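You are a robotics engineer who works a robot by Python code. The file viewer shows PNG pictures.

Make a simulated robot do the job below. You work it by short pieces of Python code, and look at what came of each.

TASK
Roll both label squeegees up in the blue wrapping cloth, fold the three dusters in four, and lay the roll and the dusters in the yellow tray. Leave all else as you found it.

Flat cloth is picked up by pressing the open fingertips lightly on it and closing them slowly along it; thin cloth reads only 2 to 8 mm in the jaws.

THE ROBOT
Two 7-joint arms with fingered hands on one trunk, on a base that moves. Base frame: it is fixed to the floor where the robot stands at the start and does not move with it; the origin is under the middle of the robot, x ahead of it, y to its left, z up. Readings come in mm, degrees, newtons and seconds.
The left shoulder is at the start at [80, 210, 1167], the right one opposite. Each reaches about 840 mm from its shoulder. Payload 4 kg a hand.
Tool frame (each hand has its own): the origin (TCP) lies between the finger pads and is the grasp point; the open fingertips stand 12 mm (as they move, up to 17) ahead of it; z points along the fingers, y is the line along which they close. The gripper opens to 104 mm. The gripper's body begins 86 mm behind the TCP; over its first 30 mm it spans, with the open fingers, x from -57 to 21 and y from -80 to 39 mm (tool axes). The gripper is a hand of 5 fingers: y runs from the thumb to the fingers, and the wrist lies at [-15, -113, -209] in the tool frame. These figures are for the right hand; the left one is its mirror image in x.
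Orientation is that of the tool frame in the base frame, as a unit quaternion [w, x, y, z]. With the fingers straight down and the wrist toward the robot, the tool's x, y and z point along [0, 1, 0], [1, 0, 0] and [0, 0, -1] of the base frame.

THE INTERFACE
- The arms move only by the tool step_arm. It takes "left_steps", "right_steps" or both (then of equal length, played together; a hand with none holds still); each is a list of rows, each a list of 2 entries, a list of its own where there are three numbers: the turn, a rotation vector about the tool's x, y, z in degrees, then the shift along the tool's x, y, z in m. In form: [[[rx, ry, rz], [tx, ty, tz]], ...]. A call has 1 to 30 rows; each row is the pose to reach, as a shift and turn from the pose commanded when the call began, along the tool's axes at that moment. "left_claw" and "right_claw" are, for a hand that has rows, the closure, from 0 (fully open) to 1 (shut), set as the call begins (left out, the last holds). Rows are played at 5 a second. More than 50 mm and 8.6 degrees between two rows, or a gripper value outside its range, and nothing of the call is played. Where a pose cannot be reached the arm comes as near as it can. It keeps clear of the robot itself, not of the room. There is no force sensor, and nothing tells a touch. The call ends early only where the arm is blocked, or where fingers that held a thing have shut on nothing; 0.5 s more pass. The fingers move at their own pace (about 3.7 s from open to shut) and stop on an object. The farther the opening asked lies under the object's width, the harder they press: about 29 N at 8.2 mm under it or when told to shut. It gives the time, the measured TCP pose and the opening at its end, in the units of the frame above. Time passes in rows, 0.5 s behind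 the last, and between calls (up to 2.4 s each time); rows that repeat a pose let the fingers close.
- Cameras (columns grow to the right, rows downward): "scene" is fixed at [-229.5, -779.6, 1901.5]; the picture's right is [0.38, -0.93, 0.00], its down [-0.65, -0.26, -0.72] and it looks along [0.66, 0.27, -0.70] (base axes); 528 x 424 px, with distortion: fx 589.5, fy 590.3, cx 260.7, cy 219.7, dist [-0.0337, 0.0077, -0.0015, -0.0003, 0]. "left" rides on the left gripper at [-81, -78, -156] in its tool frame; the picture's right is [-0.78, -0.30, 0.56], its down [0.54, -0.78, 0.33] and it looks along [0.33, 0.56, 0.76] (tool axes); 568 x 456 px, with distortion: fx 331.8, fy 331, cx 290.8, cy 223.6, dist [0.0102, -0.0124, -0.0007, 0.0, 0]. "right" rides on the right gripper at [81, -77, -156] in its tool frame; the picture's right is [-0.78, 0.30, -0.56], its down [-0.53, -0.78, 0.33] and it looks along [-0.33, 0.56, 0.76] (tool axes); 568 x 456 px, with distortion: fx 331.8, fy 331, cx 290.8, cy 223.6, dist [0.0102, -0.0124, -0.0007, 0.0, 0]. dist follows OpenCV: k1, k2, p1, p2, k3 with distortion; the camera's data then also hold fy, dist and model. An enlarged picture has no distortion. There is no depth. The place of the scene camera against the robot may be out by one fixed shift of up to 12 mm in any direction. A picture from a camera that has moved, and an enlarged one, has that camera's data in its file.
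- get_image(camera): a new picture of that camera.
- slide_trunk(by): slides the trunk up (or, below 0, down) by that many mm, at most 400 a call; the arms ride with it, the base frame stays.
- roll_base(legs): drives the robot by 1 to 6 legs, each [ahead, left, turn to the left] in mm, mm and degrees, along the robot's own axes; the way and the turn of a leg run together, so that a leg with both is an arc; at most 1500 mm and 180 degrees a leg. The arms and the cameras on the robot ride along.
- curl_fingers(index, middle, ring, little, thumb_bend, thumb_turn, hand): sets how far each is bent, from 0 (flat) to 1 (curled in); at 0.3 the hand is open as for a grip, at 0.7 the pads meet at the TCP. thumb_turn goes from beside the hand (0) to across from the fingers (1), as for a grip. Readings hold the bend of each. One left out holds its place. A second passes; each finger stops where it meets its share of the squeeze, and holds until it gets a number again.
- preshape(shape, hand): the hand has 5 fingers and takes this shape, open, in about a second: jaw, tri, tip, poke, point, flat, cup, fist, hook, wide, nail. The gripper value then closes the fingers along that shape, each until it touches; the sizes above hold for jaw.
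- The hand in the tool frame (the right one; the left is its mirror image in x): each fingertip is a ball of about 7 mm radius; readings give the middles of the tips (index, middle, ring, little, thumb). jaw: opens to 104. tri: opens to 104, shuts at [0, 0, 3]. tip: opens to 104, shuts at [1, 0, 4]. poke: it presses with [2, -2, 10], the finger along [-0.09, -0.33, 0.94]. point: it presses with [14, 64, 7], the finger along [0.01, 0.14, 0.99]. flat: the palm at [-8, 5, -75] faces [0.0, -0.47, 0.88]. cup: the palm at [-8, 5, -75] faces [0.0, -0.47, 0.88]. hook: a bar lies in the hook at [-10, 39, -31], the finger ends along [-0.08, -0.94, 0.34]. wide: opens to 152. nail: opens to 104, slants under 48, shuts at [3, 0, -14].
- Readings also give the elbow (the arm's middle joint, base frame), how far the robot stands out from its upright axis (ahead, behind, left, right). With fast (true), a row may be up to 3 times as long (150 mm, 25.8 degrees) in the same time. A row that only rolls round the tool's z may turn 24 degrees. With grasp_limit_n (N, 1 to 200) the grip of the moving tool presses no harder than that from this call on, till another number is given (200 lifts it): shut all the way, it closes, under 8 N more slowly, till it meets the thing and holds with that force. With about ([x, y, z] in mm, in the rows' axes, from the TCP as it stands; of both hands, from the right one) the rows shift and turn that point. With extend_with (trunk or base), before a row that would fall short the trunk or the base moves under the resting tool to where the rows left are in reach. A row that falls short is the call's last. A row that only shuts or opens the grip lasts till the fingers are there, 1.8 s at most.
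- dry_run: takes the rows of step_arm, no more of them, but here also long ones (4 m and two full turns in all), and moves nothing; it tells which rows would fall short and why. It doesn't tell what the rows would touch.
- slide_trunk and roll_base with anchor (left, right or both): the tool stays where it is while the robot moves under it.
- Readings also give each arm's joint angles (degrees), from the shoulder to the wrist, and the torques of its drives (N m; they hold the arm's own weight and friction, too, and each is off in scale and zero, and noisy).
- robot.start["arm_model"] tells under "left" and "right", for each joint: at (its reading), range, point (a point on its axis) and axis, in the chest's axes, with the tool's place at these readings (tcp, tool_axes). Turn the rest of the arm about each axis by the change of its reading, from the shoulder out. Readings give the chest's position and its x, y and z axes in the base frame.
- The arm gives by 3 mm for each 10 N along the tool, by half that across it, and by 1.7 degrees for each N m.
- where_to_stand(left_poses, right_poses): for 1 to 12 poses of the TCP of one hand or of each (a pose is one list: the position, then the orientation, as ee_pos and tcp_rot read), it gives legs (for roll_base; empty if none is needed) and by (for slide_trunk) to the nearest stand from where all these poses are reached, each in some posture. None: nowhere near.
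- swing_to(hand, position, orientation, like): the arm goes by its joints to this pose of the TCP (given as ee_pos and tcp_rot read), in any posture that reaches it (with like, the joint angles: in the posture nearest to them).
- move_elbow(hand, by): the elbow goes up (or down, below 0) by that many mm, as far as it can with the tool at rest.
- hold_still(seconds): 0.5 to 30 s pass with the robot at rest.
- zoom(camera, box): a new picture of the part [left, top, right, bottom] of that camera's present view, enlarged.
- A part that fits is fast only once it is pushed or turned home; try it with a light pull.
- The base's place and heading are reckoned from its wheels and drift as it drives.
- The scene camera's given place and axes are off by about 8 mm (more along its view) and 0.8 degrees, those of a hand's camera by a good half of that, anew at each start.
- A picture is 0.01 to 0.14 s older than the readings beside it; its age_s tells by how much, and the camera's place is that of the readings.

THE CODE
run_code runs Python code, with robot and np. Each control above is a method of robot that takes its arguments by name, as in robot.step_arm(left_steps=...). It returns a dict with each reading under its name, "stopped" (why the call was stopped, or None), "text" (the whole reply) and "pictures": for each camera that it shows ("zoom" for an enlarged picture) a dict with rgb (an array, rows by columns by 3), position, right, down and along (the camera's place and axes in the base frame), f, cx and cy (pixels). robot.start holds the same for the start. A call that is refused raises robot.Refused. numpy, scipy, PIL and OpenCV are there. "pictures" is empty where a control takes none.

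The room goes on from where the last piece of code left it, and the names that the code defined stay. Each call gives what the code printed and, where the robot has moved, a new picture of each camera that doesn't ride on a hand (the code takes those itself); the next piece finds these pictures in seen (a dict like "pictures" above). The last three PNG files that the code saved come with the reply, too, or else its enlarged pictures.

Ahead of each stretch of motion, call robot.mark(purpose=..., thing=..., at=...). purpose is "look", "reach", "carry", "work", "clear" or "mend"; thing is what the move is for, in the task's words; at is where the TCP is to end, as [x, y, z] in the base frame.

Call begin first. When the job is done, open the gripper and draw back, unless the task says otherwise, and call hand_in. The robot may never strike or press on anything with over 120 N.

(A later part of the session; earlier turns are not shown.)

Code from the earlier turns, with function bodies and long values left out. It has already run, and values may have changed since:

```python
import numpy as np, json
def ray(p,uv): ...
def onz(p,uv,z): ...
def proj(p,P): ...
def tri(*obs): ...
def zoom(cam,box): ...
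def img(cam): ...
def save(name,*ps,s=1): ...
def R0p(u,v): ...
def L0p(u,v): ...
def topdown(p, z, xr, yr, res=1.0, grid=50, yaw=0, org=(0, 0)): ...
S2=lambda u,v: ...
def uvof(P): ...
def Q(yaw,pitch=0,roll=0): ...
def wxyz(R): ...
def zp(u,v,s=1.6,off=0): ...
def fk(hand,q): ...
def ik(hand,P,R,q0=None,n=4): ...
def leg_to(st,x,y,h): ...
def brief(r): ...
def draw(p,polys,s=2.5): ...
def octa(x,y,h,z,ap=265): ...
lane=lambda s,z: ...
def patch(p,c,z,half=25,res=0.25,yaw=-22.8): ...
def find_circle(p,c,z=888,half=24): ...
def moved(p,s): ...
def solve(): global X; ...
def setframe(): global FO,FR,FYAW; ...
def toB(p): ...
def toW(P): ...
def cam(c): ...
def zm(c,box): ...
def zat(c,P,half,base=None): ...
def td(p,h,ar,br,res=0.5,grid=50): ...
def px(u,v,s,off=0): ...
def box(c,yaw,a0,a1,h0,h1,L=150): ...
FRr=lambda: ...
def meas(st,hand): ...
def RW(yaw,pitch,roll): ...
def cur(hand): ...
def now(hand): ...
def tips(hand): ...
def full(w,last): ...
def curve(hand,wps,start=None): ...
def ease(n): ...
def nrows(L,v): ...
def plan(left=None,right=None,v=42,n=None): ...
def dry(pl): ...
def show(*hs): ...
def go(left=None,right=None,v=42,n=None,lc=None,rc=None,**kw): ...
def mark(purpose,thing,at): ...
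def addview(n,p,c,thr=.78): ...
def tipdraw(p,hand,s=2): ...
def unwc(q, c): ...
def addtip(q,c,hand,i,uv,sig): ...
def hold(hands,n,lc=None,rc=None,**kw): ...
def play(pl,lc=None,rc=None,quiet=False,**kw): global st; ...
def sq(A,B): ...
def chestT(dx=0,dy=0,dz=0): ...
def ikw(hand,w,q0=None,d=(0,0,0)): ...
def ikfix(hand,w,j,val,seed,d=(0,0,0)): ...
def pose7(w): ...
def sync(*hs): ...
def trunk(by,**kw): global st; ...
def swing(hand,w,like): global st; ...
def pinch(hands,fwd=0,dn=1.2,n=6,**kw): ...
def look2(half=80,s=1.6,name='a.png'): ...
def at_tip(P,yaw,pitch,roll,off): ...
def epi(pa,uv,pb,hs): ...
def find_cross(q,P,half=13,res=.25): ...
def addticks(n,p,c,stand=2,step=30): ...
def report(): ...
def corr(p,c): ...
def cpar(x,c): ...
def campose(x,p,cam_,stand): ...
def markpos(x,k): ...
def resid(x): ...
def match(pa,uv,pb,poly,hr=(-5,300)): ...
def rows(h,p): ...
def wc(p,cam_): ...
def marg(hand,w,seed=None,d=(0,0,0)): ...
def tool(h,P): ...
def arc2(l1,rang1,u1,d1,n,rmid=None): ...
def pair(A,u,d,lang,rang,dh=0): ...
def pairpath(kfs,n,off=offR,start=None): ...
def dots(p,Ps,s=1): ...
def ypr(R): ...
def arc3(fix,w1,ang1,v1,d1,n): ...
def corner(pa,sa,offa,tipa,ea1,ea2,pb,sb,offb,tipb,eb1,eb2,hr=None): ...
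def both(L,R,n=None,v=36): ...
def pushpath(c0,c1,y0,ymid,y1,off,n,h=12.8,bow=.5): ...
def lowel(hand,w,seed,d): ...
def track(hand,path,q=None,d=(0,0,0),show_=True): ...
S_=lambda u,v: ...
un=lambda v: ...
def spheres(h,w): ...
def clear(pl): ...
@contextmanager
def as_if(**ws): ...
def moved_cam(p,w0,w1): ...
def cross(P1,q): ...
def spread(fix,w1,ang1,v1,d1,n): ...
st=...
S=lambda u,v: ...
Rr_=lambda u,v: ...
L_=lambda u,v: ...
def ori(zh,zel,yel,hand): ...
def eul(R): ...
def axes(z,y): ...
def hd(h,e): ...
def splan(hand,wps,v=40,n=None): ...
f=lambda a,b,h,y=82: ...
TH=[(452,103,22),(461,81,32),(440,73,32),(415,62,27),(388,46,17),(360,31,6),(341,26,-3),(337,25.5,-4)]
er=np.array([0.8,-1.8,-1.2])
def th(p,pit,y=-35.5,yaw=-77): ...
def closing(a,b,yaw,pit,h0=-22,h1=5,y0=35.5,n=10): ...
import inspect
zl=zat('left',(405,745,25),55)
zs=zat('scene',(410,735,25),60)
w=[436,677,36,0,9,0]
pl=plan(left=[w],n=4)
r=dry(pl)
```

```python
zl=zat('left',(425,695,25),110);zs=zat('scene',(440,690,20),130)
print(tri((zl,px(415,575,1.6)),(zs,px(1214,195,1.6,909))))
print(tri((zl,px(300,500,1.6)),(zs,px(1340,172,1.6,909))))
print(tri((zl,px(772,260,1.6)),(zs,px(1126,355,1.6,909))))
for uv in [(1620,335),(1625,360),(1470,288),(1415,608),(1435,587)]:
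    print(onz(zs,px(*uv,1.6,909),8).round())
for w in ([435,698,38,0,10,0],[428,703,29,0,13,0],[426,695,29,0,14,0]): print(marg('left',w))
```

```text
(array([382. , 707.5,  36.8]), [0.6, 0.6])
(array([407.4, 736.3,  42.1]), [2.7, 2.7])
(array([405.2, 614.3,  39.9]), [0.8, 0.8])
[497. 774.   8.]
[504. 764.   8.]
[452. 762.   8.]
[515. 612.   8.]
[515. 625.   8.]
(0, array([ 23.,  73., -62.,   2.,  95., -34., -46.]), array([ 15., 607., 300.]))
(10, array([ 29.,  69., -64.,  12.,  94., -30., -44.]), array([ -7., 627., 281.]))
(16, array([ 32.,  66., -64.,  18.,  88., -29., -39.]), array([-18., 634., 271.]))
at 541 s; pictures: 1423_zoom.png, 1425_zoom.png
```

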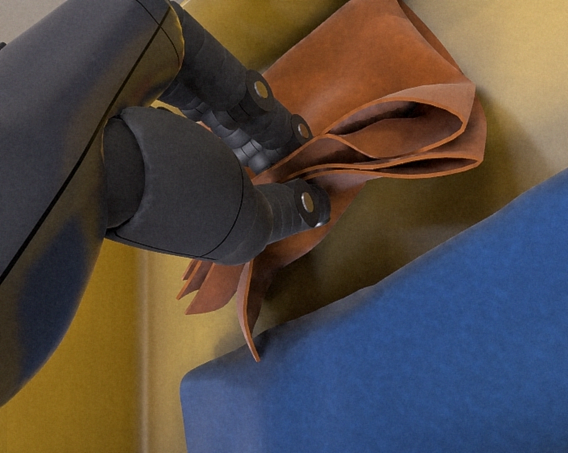

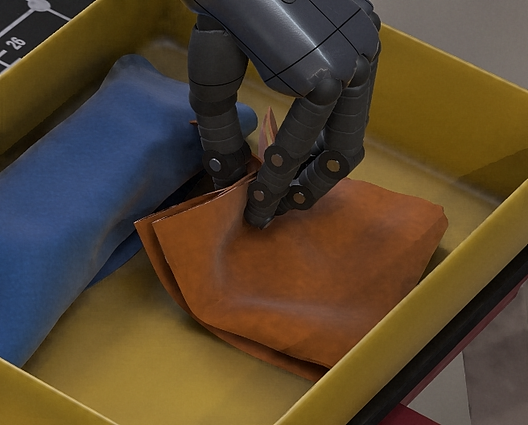

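```python
w0=[433,673,35,0,14,0]
p1=plan(left=[w0],n=4)
w1=[400,655,135,0,14,0]
mark('clear','orange duster',w1)
play(p1,lc=.74)
p2=plan(left=[[428,672,52,0,16,0],[417,668,85,0,16,0],w1],n=7)
r=dry(p2);print('short' in r['text'])
if 'short' not in r['text']:
    play(p2)
    save('a.png',zat('left',(445,685,15),140),zat('scene',(440,690,20),130),s=1.6)
```

```text
t=542.1 left now [433.5 671.9  35.3   0.1  13.9   0.2] err [ 0.5 -1.1  0.3] open 27.4
every row is in reach
left fingertips at the last pose, as now bent (base frame): [[1078.0, -838.0, 1019.0], [1094.0, -844.0, 1019.0], [1109.0, -849.0, 1023.0], [1123.0, -854.0, 1036.0], [1099.0, -801.0, 1009.0]]
False
t=544.6 left now [400.5 653.6 134.9   0.2  14.    0.3] err [ 0.5 -1.4 -0.1] open 27.4
at 545 s; pictures: scene, a.png
```

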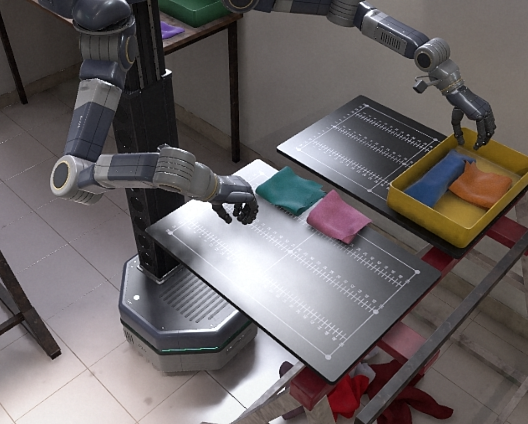

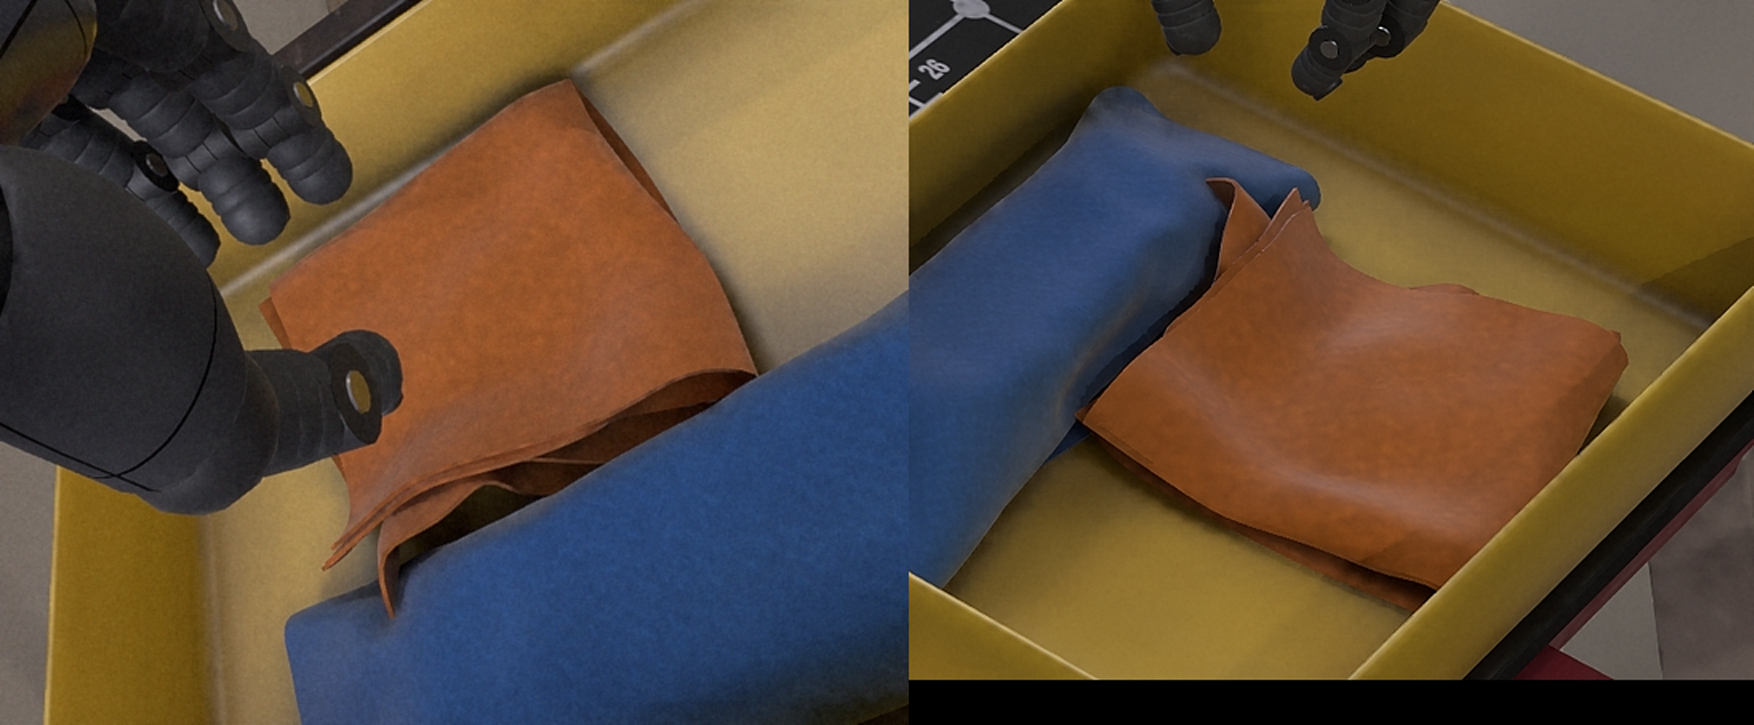

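```python
zl=zat('left',(445,685,15),140);zs=zat('scene',(440,690,20),130)
print(tri((zl,px(392,615,1.6)),(zs,px(1207,180,1.6,909))))
print(tri((zl,px(325,568,1.6)),(zs,px(1297,188,1.6,909))))
print(tri((zl,px(262,304,1.6)),(zs,px(1620,333,1.6,909))))
print(onz(zl,px(570,80,1.6),10),onz(zs,px(1080,410,1.6,909),20))
z1=zat('scene',(260,330,0),110);z2=zat('right',(260,330,0),110)
save('a.png',z1,z2,s=1.6)
save('b.png',cam('left'),zat('left',(400,720,25),50),s=1.6)
```

```text
(array([376. , 712.9,  36.5]), [0.9, 0.9])
(array([396.8, 734.3,  32.5]), [1.3, 1.3])
(array([502.2, 751.7,  23.2]), [2.1, 2.1])
[526.5 615.4  10. ] [400.3 606.   20. ]
at 545 s; pictures: a.png, b.png
```

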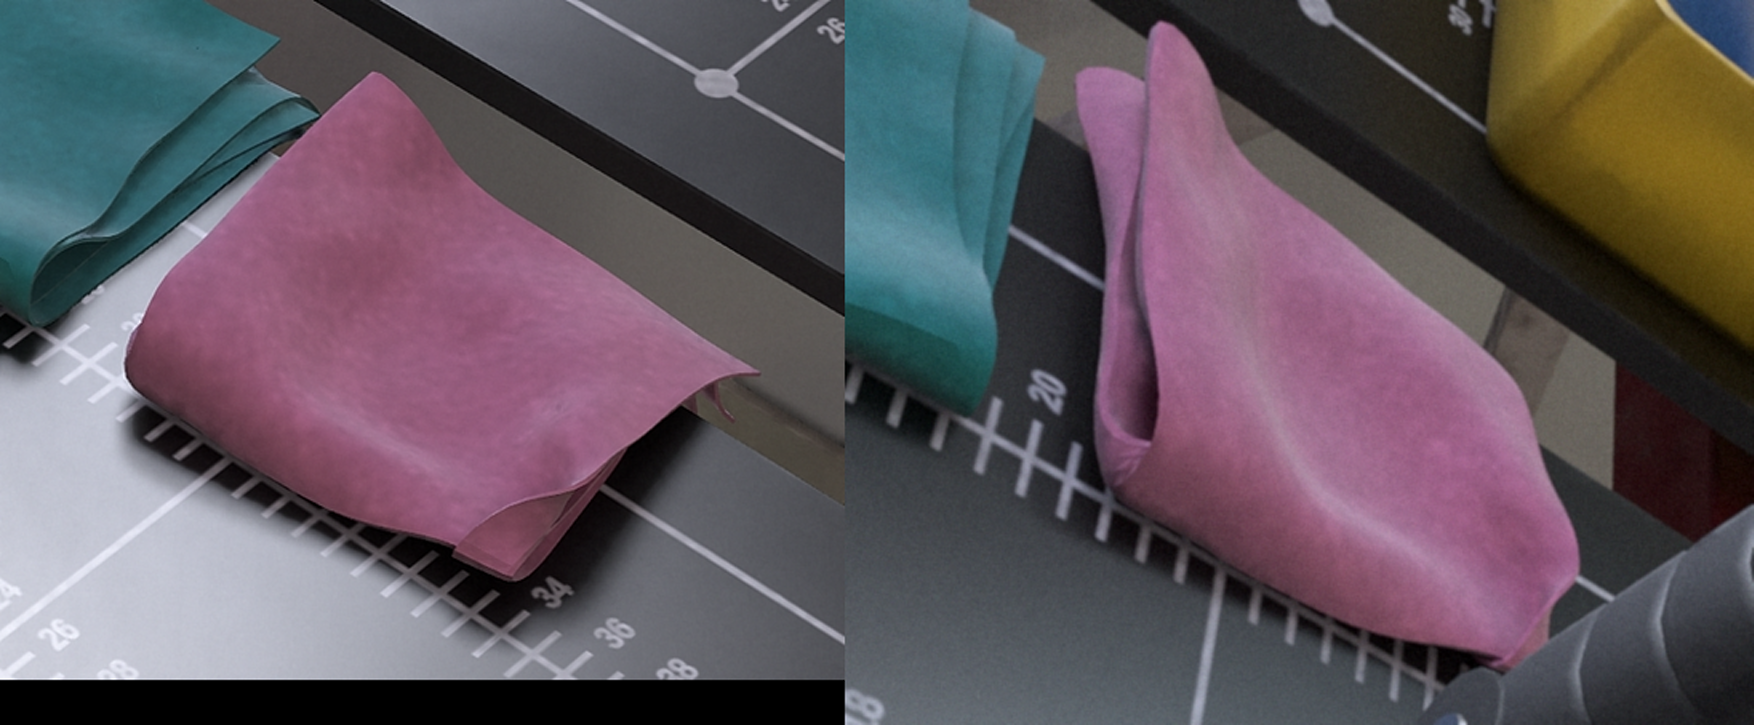

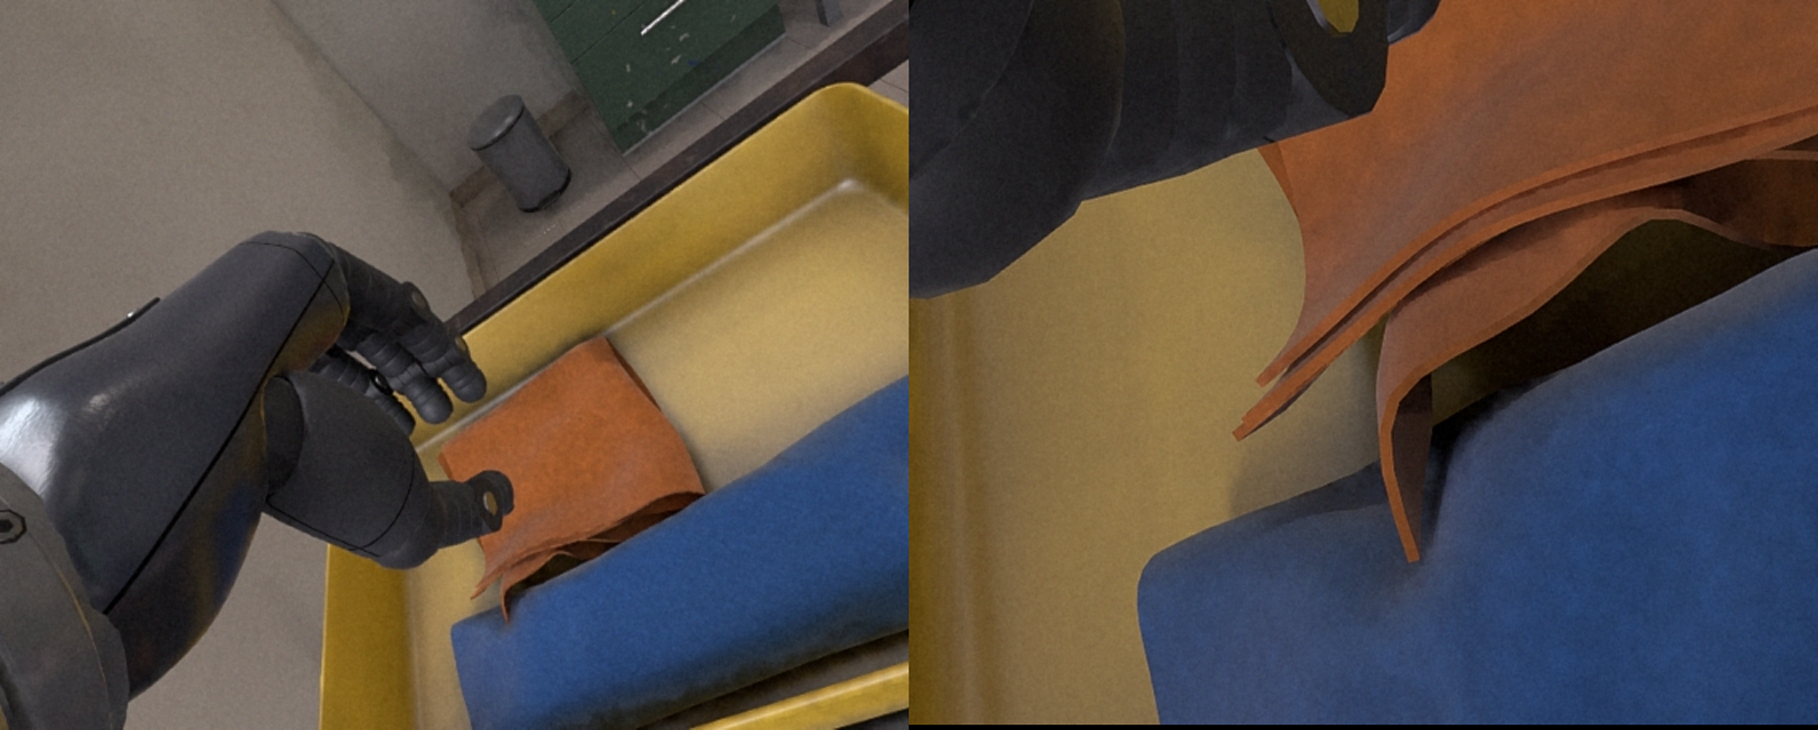

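```python
w=[256,386,60,-75,33,0]
pl={'left':splan('left',[[335,525,142,-32,21,0],[272,412,112,-66,30,0],w],v=42)}
print(len(pl['left']),clear(pl).min(),marg('left',w))
r=dry(pl);print('short' in r['text'])
if 'short' not in r['text']:
    mark('reach','pink duster',w);play(pl,lc=.47)
    l=cam('left');save('a.png',l,zat('left',(256,370,5),110),s=1.6)
    save('b.png',zat('scene',(260,370,10),130),zat('right',(260,370,10),130),s=1.6)
    print(tips('left').round())
```

```text
14 284.0 (25, array([ 43.,  60., -88.,  54., 139., -61., -97.]), array([-66., 664., 247.]))
every row is in reach
left fingertips at the last pose, as now bent (base frame): [[875.0, -580.0, 950.0], [873.0, -597.0, 950.0], [873.0, -613.0, 953.0], [877.0, -628.0, 965.0], [911.0, -590.0, 927.0]]
False
t=548.3 left now [257.7 384.   59.  -74.7  32.7   0.1] err [ 1.7 -2.  -1. ] open 54.6
[[259. 352.  74.]
 [276. 357.  74.]
 [293. 363.  78.]
 [305. 372.  90.]
 [250. 412.  37.]]
at 548 s; pictures: scene, a.png, b.png
```

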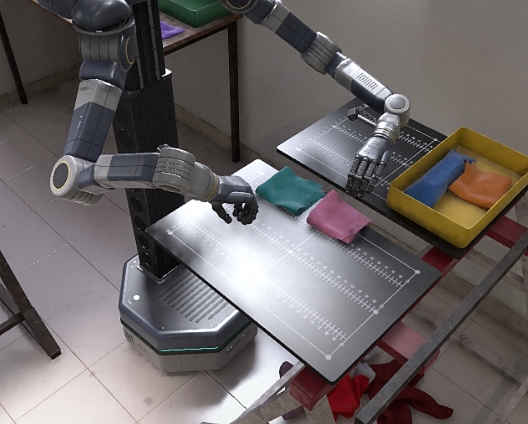

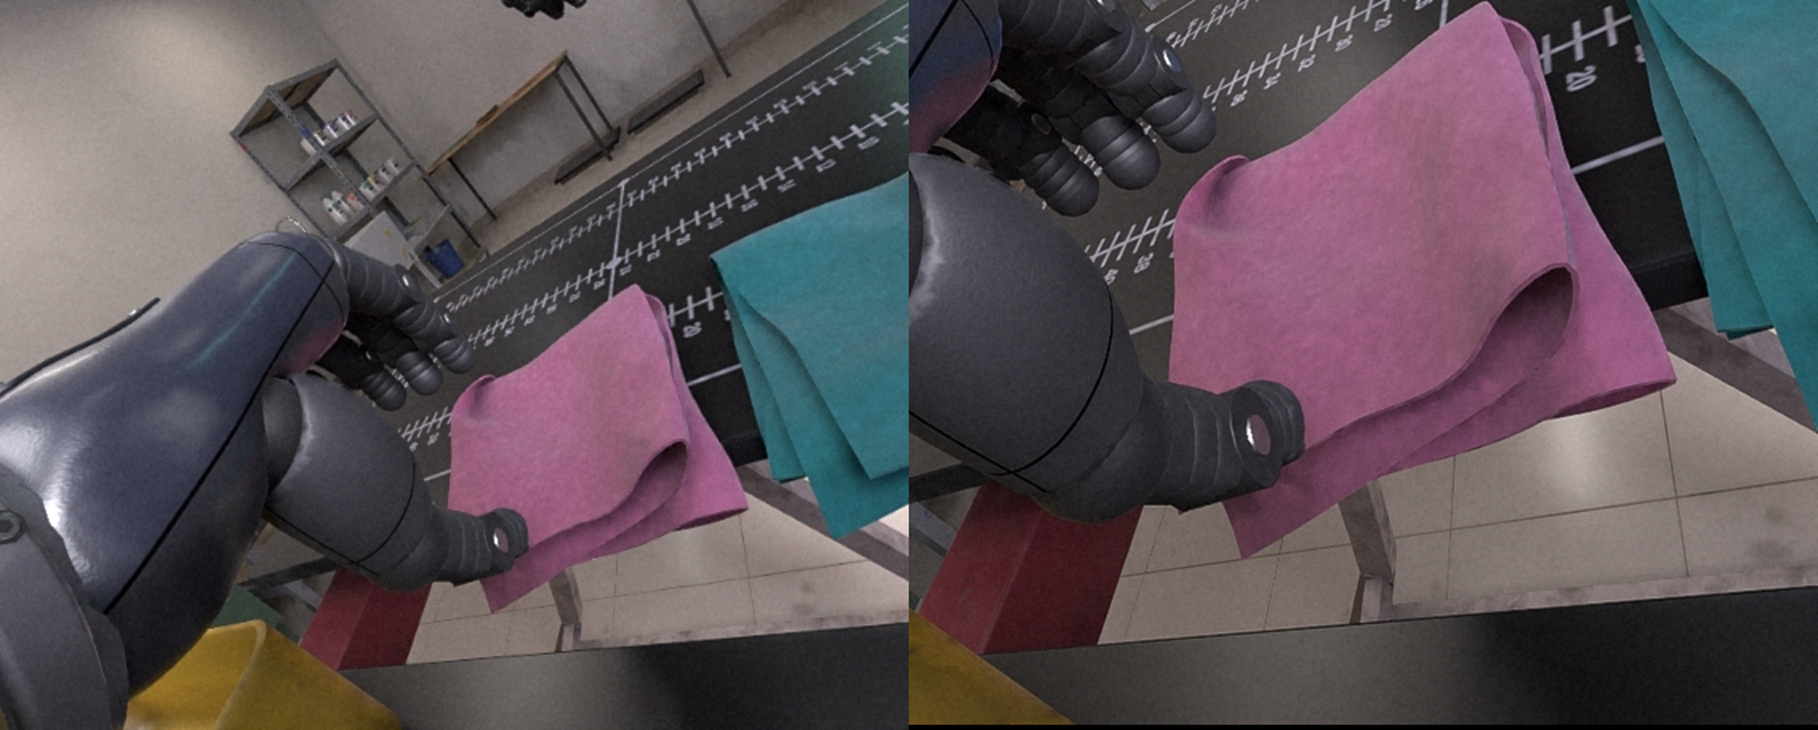

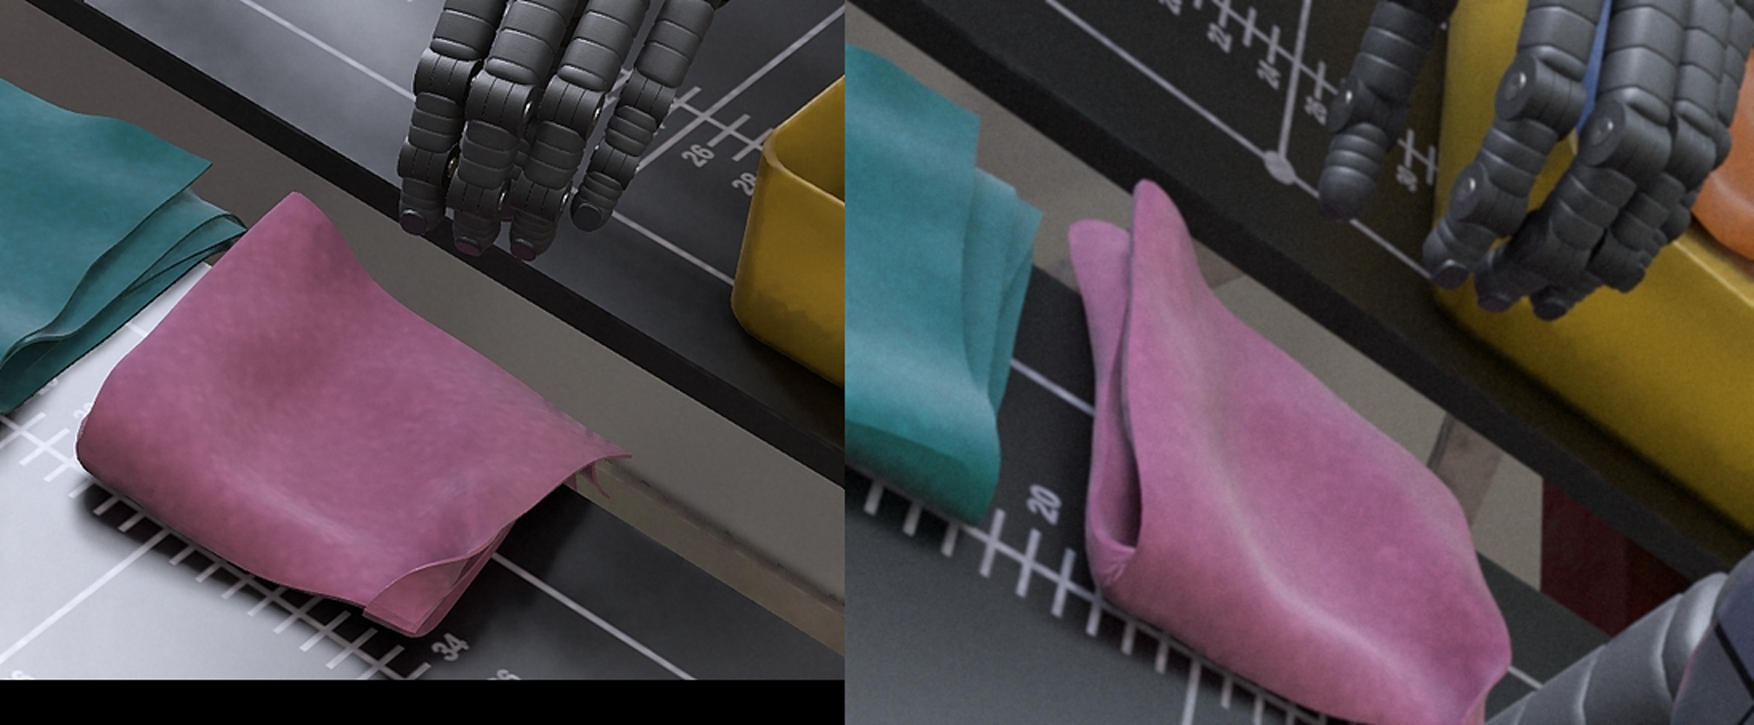

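```python
zl=zat('left',(256,370,5),110);zs=zat('scene',(260,370,10),130);zr=zat('right',(260,370,10),130)
print('loop top',tri((zl,px(1560,265,1.6,909)),(zs,px(297,192,1.6))))
print('loop low',tri((zl,px(1675,380,1.6,909)),(zr,px(1072,228,1.6,844.8))))
print('c2',tri((zl,px(1243,558,1.6,909)),(zs,px(608,497,1.6))))
print('c?',tri((zl,px(1182,513,1.6,909)),(zs,px(608,497,1.6))),tri((zl,px(1182,513,1.6,909)),(zs,px(572,487,1.6))))
for nm,uv in dict(top1=(1310,445),top2=(1450,385),l2a=(1320,515),l2b=(1400,470),l3=(1470,445),l3b=(1545,420)).items():
    print(nm,[onz(zl,px(*uv,1.6,909),h).round().tolist() for h in (10,0,-10,-20)])
z=zat('left',(250,385,-5),55)
save('a.png',z,dots(zl,[(a,b,-2) for a in (200,220,240,260,280,300,320) for b in (360,372,400)]),s=1.6)
save('b.png',zat('scene',(320,375,0),40),s=1.6)
```

```text
loop top (array([196.4, 380.5,  26. ]), [0.5, 0.5])
loop low (array([188.9, 385.8,  -5.5]), [0.1, 0.1])
c2 (array([318.3, 392.4, -32.2]), [0.7, 0.7])
c? (array([327.9, 383.3, -18. ]), [3.6, 3.6]) (array([321. , 382.1, -16.3]), [8.6, 8.6])
top1 [[264.0, 395.0, 10.0], [272.0, 387.0, 0.0], [281.0, 378.0, -10.0], [290.0, 370.0, -20.0]]
top2 [[228.0, 388.0, 10.0], [235.0, 379.0, 0.0], [241.0, 370.0, -10.0], [248.0, 361.0, -20.0]]
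l2a [[257.0, 413.0, 10.0], [266.0, 406.0, 0.0], [274.0, 399.0, -10.0], [283.0, 392.0, -20.0]]
l2b [[239.0, 406.0, 10.0], [246.0, 398.0, 0.0], [253.0, 391.0, -10.0], [260.0, 383.0, -20.0]]
l3 [[223.0, 403.0, 10.0], [229.0, 395.0, 0.0], [235.0, 388.0, -10.0], [241.0, 380.0, -20.0]]
l3b [[208.0, 401.0, 10.0], [213.0, 393.0, 0.0], [218.0, 385.0, -10.0], [223.0, 377.0, -20.0]]
at 548 s; pictures: a.png, b.png
```

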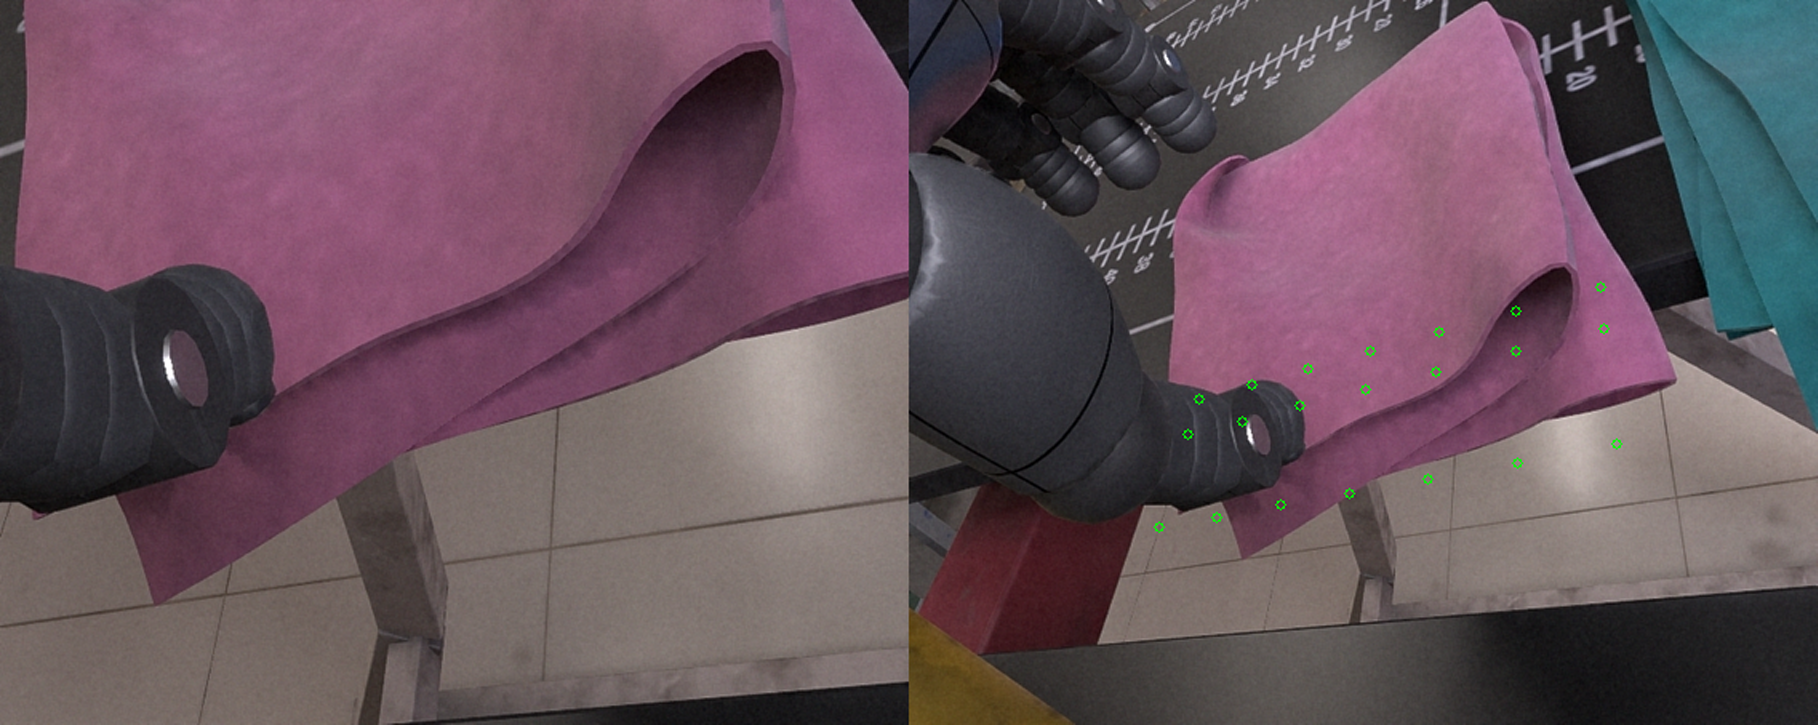

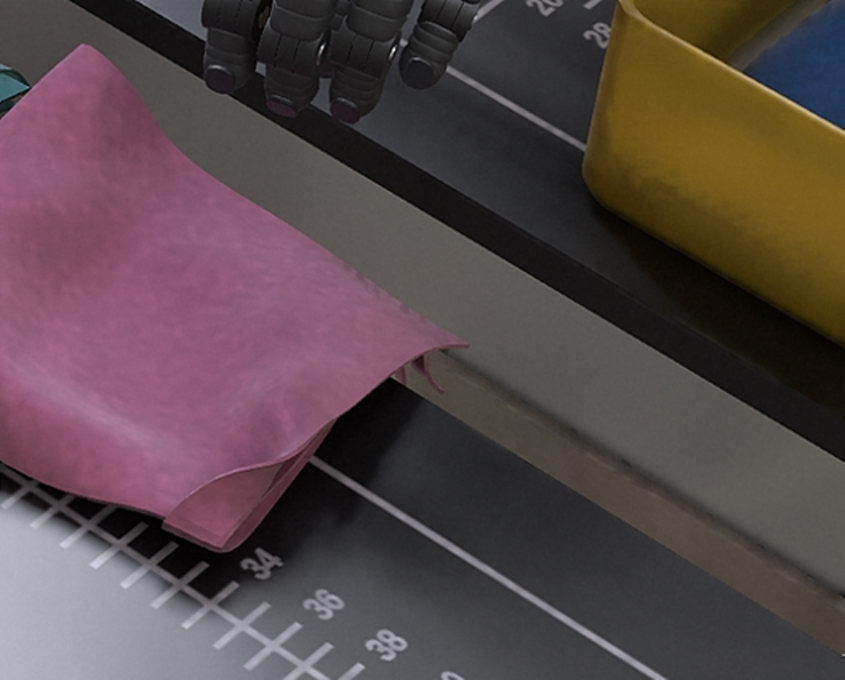

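```python
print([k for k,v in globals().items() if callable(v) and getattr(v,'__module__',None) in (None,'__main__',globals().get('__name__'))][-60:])
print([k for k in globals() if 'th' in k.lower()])
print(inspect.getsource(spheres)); print(er)
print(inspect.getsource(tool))
save('a.png',zat('right',(240,440,70),110),zat('scene',(240,440,70),110),s=1.6)
```

```text
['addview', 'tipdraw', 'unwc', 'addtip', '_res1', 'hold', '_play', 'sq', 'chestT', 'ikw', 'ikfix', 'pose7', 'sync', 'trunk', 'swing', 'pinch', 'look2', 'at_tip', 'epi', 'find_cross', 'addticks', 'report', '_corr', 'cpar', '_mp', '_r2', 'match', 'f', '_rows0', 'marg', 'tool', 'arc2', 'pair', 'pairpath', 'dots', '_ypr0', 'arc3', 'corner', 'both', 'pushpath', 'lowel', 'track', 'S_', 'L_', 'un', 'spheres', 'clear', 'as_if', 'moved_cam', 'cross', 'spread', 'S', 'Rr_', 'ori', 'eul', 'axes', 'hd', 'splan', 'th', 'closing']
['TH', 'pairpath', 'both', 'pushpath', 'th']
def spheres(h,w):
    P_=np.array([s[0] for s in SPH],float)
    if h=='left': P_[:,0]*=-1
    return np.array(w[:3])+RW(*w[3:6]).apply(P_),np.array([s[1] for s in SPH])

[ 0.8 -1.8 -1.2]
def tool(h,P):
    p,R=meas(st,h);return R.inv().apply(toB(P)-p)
at 548 s; pictures: a.png
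```

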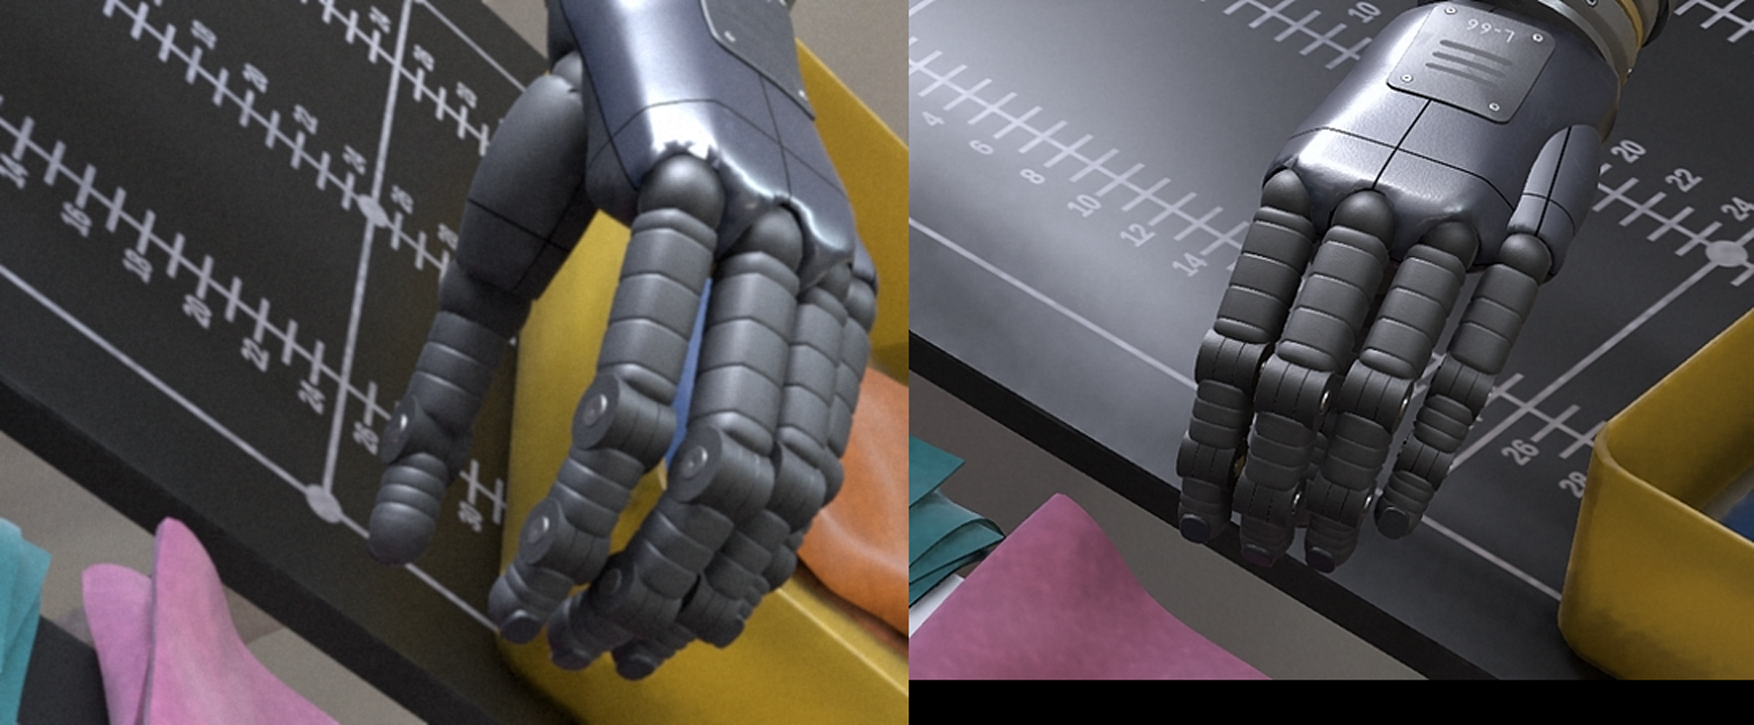

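```python
print(TH if not hasattr(TH,'shape') else TH.round(1))
zr=zat('right',(240,440,70),110);zl=zat('left',(256,370,5),110)
X=tri((zr,px(402,413,1.6)),(zl,px(1258,435,1.6,909)));print(X,tool('left',X[0]))
l=cam('left')
# thumb outline points in left cam intersected with tool plane x=0
p,R=meas(st,'left')
def onplane(pic,uv,x=0):
    o,d=ray(pic,uv);o_=tool('left',o);d_=tool('left',o+d)-o_;t=(x-o_[0])/d_[0];return (o_+t*d_).round(1)
for uv in [(1302,440),(1275,482),(1230,495),(1180,508),(1140,512),(1090,522),(1040,510),(980,485),(915,450)]:
    print(uv,onplane(zl,px(*uv,1.6,909),0),onplane(zl,px(*uv,1.6,909),5))
```

```text
[(452, 103, 22), (461, 81, 32), (440, 73, 32), (415, 62, 27), (388, 46, 17), (360, 31, 6), (341, 26, -3), (337, 25.5, -4)]
(array([236.4, 427.6,  53.8]), [0.3, 0.3]) [ -9.1 -42.9 -21.3]
(1302, 440) [  0.  -37.7  14.9] [  5.  -35.   25.8]
(1275, 482) [  0.  -46.7  -2.4] [  5.  -44.5   7.4]
(1230, 495) [  0.  -49.2 -19.5] [  5.  -47.2 -10.8]
(1180, 508) [  0.  -51.4 -35.1] [  5.  -49.5 -27.4]
(1140, 512) [  0.  -52.  -45.4] [  5.  -50.2 -38.3]
(1090, 522) [  0.  -53.3 -56.8] [  5.  -51.5 -50.5]
(1040, 510) [  0.  -51.8 -66. ] [  5.  -49.9 -60.2]
(980, 485) [  0.  -48.9 -75.5] [  5.  -46.8 -70.3]
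(915, 450) [  0.  -45.1 -84.6] [  5.  -42.8 -80. ]
at 548 s; pictures: 1470_zoom.png, 1472_zoom.png
```

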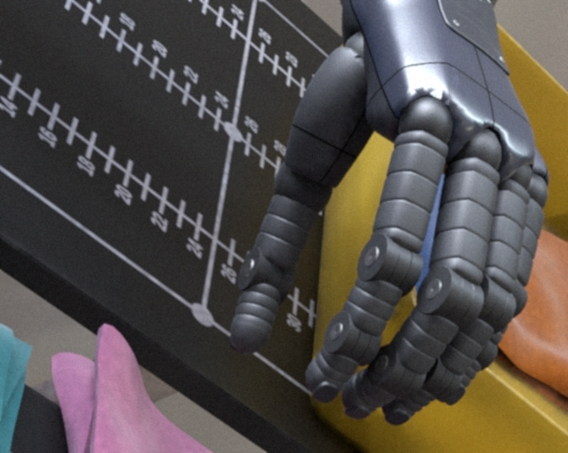

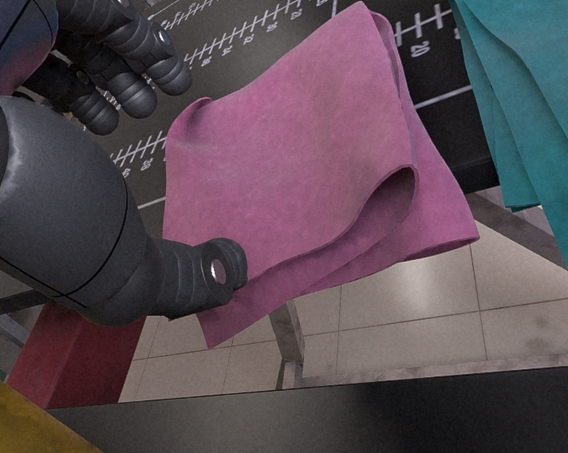

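```python
Y=-47;yw=-75
wps=[th((240,407,14),30,Y,yw),th((240.5,404,-7),29,Y,yw),th((241.5,399,-18),29,Y,yw),th((243,392,-26),31,Y,yw),th((245,383,-29),35,Y,yw),th((248,372,-25),41,Y,yw)]
pl=plan(left=wps,n=13)
for p_ in pl['left']:
    R_=RW(*p_[3:6]);T=p_[:3]+er+R_.apply([0,Y,3]);F=p_[:3]+er+R_.apply([0,-Y,3])
    u=(430-T[1])/.966;v=-2-T[2];pp=np.radians(p_[4])
    print(T.round(),F.round(),round(u*np.cos(pp)-v*np.sin(pp),1),round(u*np.sin(pp)+v*np.cos(pp)))
r=dry(pl);print('short' in r['text'])
print(marg('left',wps[-1]))
```

```text
[246. 418.  29.] [266. 342.  80.] 26.8 -20
[243. 414.  25.] [264. 337.  74.] 28.4 -14
[240. 409.  18.] [261. 330.  66.] 29.3 -6
[240. 406.   7.] [261. 327.  53.] 26.1 5
[240. 404.  -5.] [262. 325.  41.] 21.7 15
[241. 400. -16.] [263. 321.  29.] 20.2 27
[243. 393. -25.] [264. 315.  23.] 21.0 39
[244. 388. -27.] [264. 311.  23.] 23.1 45
[245. 383. -29.] [265. 309.  25.] 24.4 50
[246. 379. -29.] [265. 306.  28.] 25.9 54
[247. 375. -28.] [266. 305.  32.] 27.9 56
[248. 373. -26.] [266. 304.  35.] 29.4 56
[248. 372. -25.] [266. 303.  37.] 30.2 57
every row is in reach
left fingertips at the last pose, as now bent (base frame): [[825.0, -563.0, 910.0], [823.0, -579.0, 911.0], [823.0, -596.0, 914.0], [829.0, -611.0, 925.0], [878.0, -575.0, 865.0]]
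False
(37, array([  32.,   45.,  -65.,   41.,  127.,  -68., -107.]), array([-73., 595., 180.]))
at 548 s; pictures: scene
```

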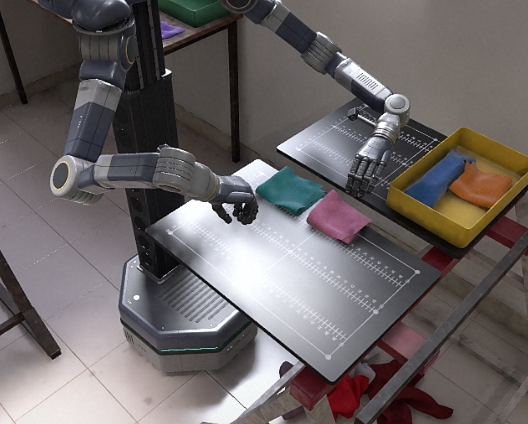

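```python
mark('reach','pink duster',wps[-1]);play(pl,lc=.25)
save('a.png',zat('left',(248,370,-5),90),zat('scene',(260,370,10),130),s=1.6)
print(tips('left').round())
```

```text
t=551.3 left now [257.6 339.9   8.4 -74.9  40.7   0.1] err [ 1.7 -1.5 -0.9] open 77.4
[[262. 301.  35.]
 [277. 308.  35.]
 [294. 313.  39.]
 [305. 324.  50.]
 [249. 373. -25.]]
at 551 s; pictures: scene, a.png
```

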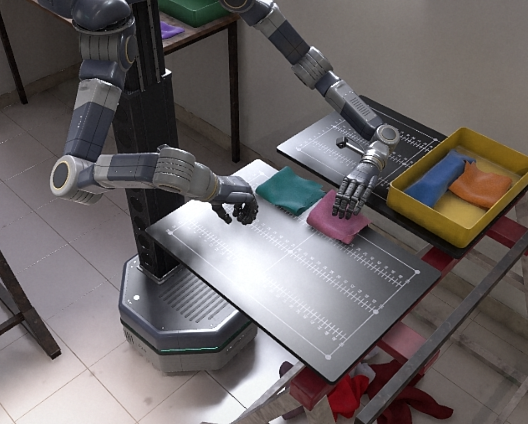

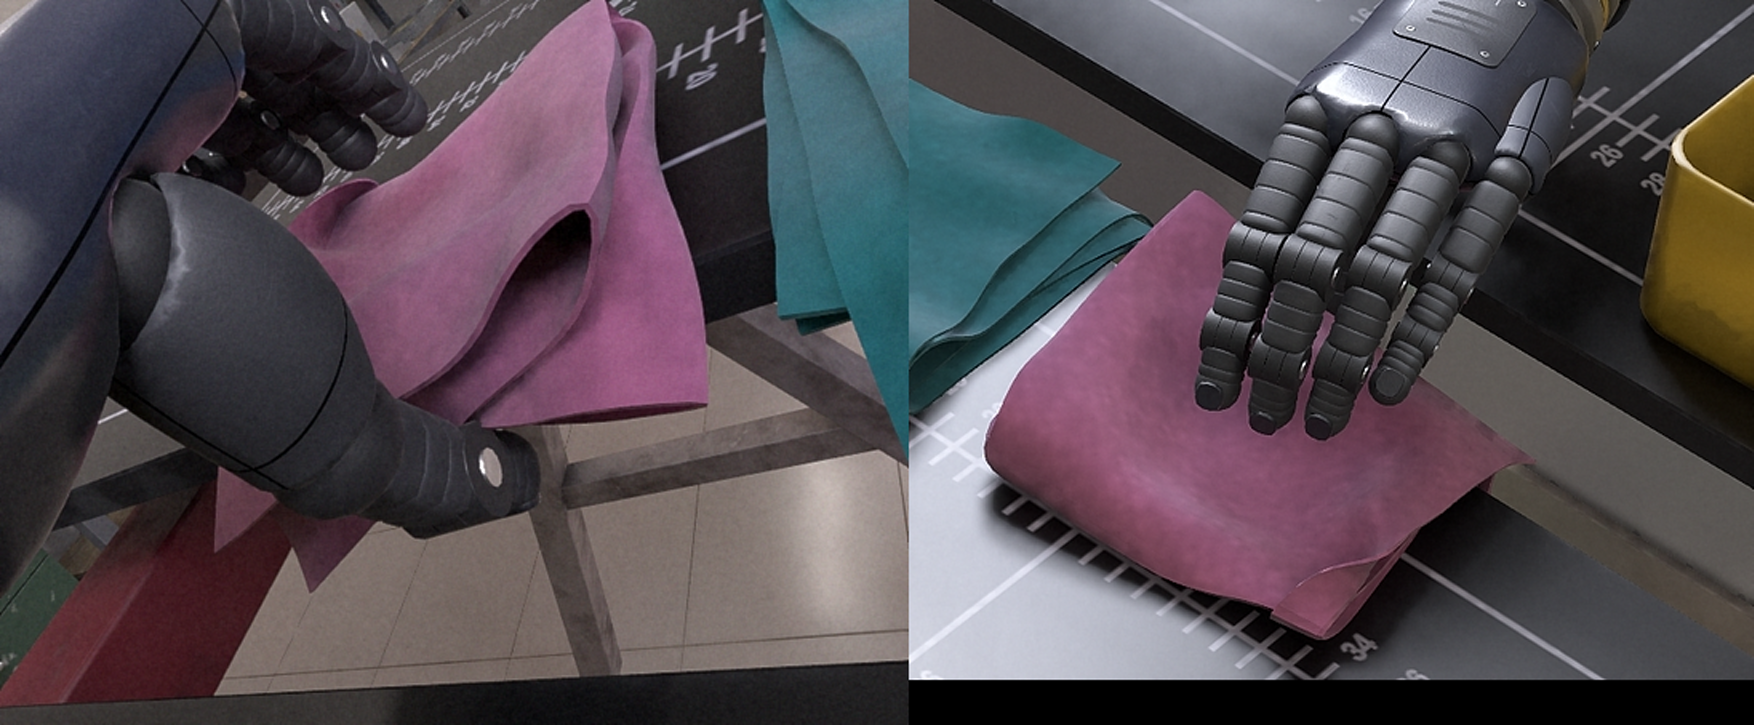

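```python
save('a.png',zat('left',(245,378,-18),30),s=1.6)
```

```text
at 551 s; pictures: a.png
```

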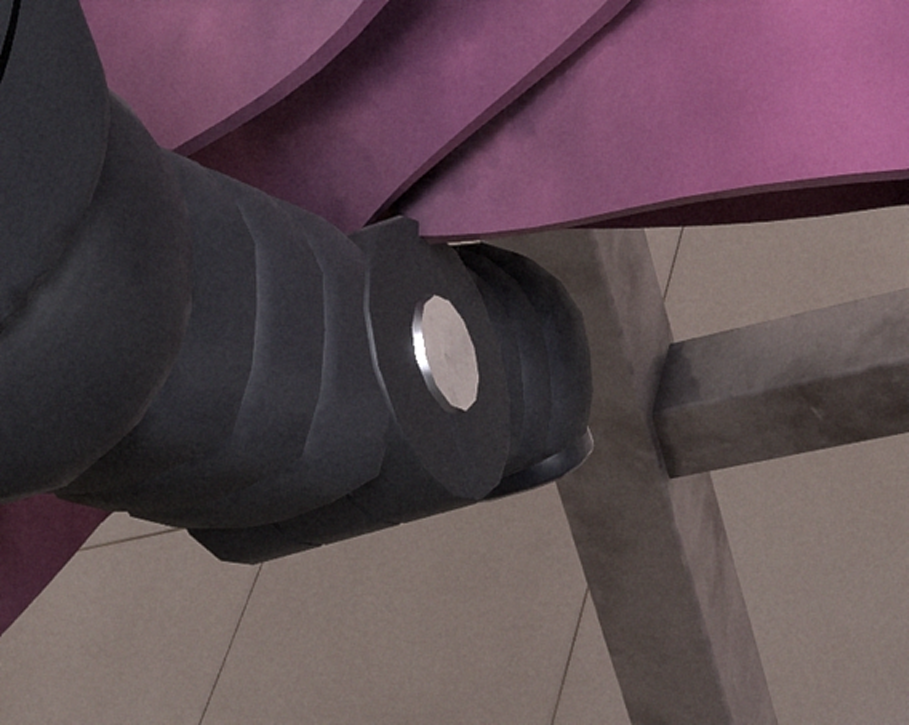

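```python
z2=zat('left',(248,370,-5),90)
def curvetri(p1,c1,p2,uv2):
    c1=np.array(c1,float);best=None
    for i in range(len(c1)-1):
        for t in np.linspace(0,1,21):
            uv=c1[i]*(1-t)+c1[i+1]*t;X,e=tri((p1,tuple(uv)),(p2,uv2))
            if best is None or e[0]<best[1]: best=(X.round(1),e[0])
    return best
c3=[px(*uv,1.6,909) for uv in [(1330,490),(1400,470),(1470,445),(1545,418),(1610,392),(1675,380)]]
for uv in [(485,427),(545,422),(620,408),(703,403)]: print('L3',curvetri(zl,c3,z2,px(*uv,1.6)))
c4=[px(*uv,1.6,909) for uv in [(1470,440),(1545,420),(1610,407),(1675,384)]]
for uv in [(550,423),(620,418),(703,407)]: print('L4',curvetri(zl,c4,z2,px(*uv,1.6)))
c2=[px(*uv,1.6,909) for uv in [(1243,558),(1320,515),(1400,465),(1480,412),(1555,355)]]
for uv in [(470,420),(520,375),(570,320)]: print('L2',curvetri(zl,c2,z2,px(*uv,1.6)))
c1=[px(*uv,1.6,909) for uv in [(1310,445),(1370,412),(1450,385),(1490,335),(1520,287)]]
for uv in [(405,398),(455,355),(490,305)]: print('L1',curvetri(zl,c1,z2,px(*uv,1.6)))
```

```text
L3 (array([209.8, 406.8,  16.5]), 0.0)
L3 (array([208.3, 398.8,   7.9]), 0.1)
L3 (array([203. , 389.9,  -0.7]), 0.0)
L3 (array([197. , 379.9, -12.4]), 0.1)
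L4 (array([206.8, 399.7,   8.3]), 0.1)
L4 (array([201.2, 393.9,   1. ]), 0.1)
L4 (array([194.8, 384.4,  -9.2]), 0.0)
L2 (array([222.5, 395.9,   9.5]), 0.2)
L2 (array([211.2, 393. ,  12.5]), 0.1)
L2 (array([202. , 389.9,  15.3]), 1.7)
L1 (array([232.1, 393.8,  15.8]), 0.1)
L1 (array([219.6, 391.8,  18.8]), 0.1)
L1 (array([211.7, 387.3,  22. ]), 0.0)
at 551 s; pictures: 1485_zoom.png
```

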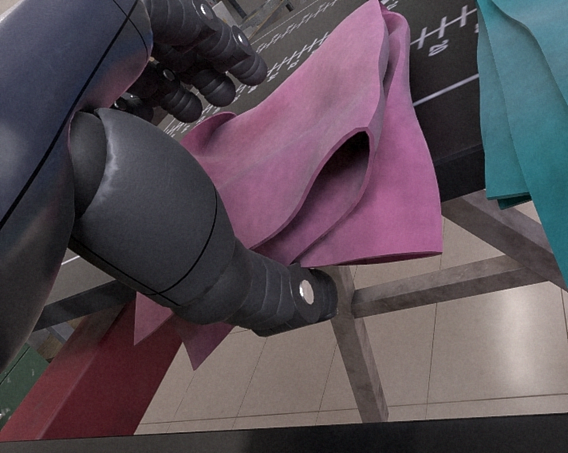

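```python
cl=closing(248,372,-75,41,h0=-25,h1=5,y0=47,n=14)
mark('reach','pink duster',cl[-1])
play({'left':cl},lc=1,grasp_limit_n=10)
save('a.png',zat('left',(248,370,10),90),zat('scene',(260,350,10),130),s=1.6)
print(tips('left').round())
```

```text
t=554.6 left now [249.8 368.8  13.  -74.9  40.7   0.1] err [ 1.5 -1.  -0.7] open 0.0
[[246. 360.  13.]
 [261. 366.  13.]
 [277. 374.  13.]
 [289. 386.  23.]
 [247. 378.  -0.]]
at 555 s; pictures: scene, a.png
```

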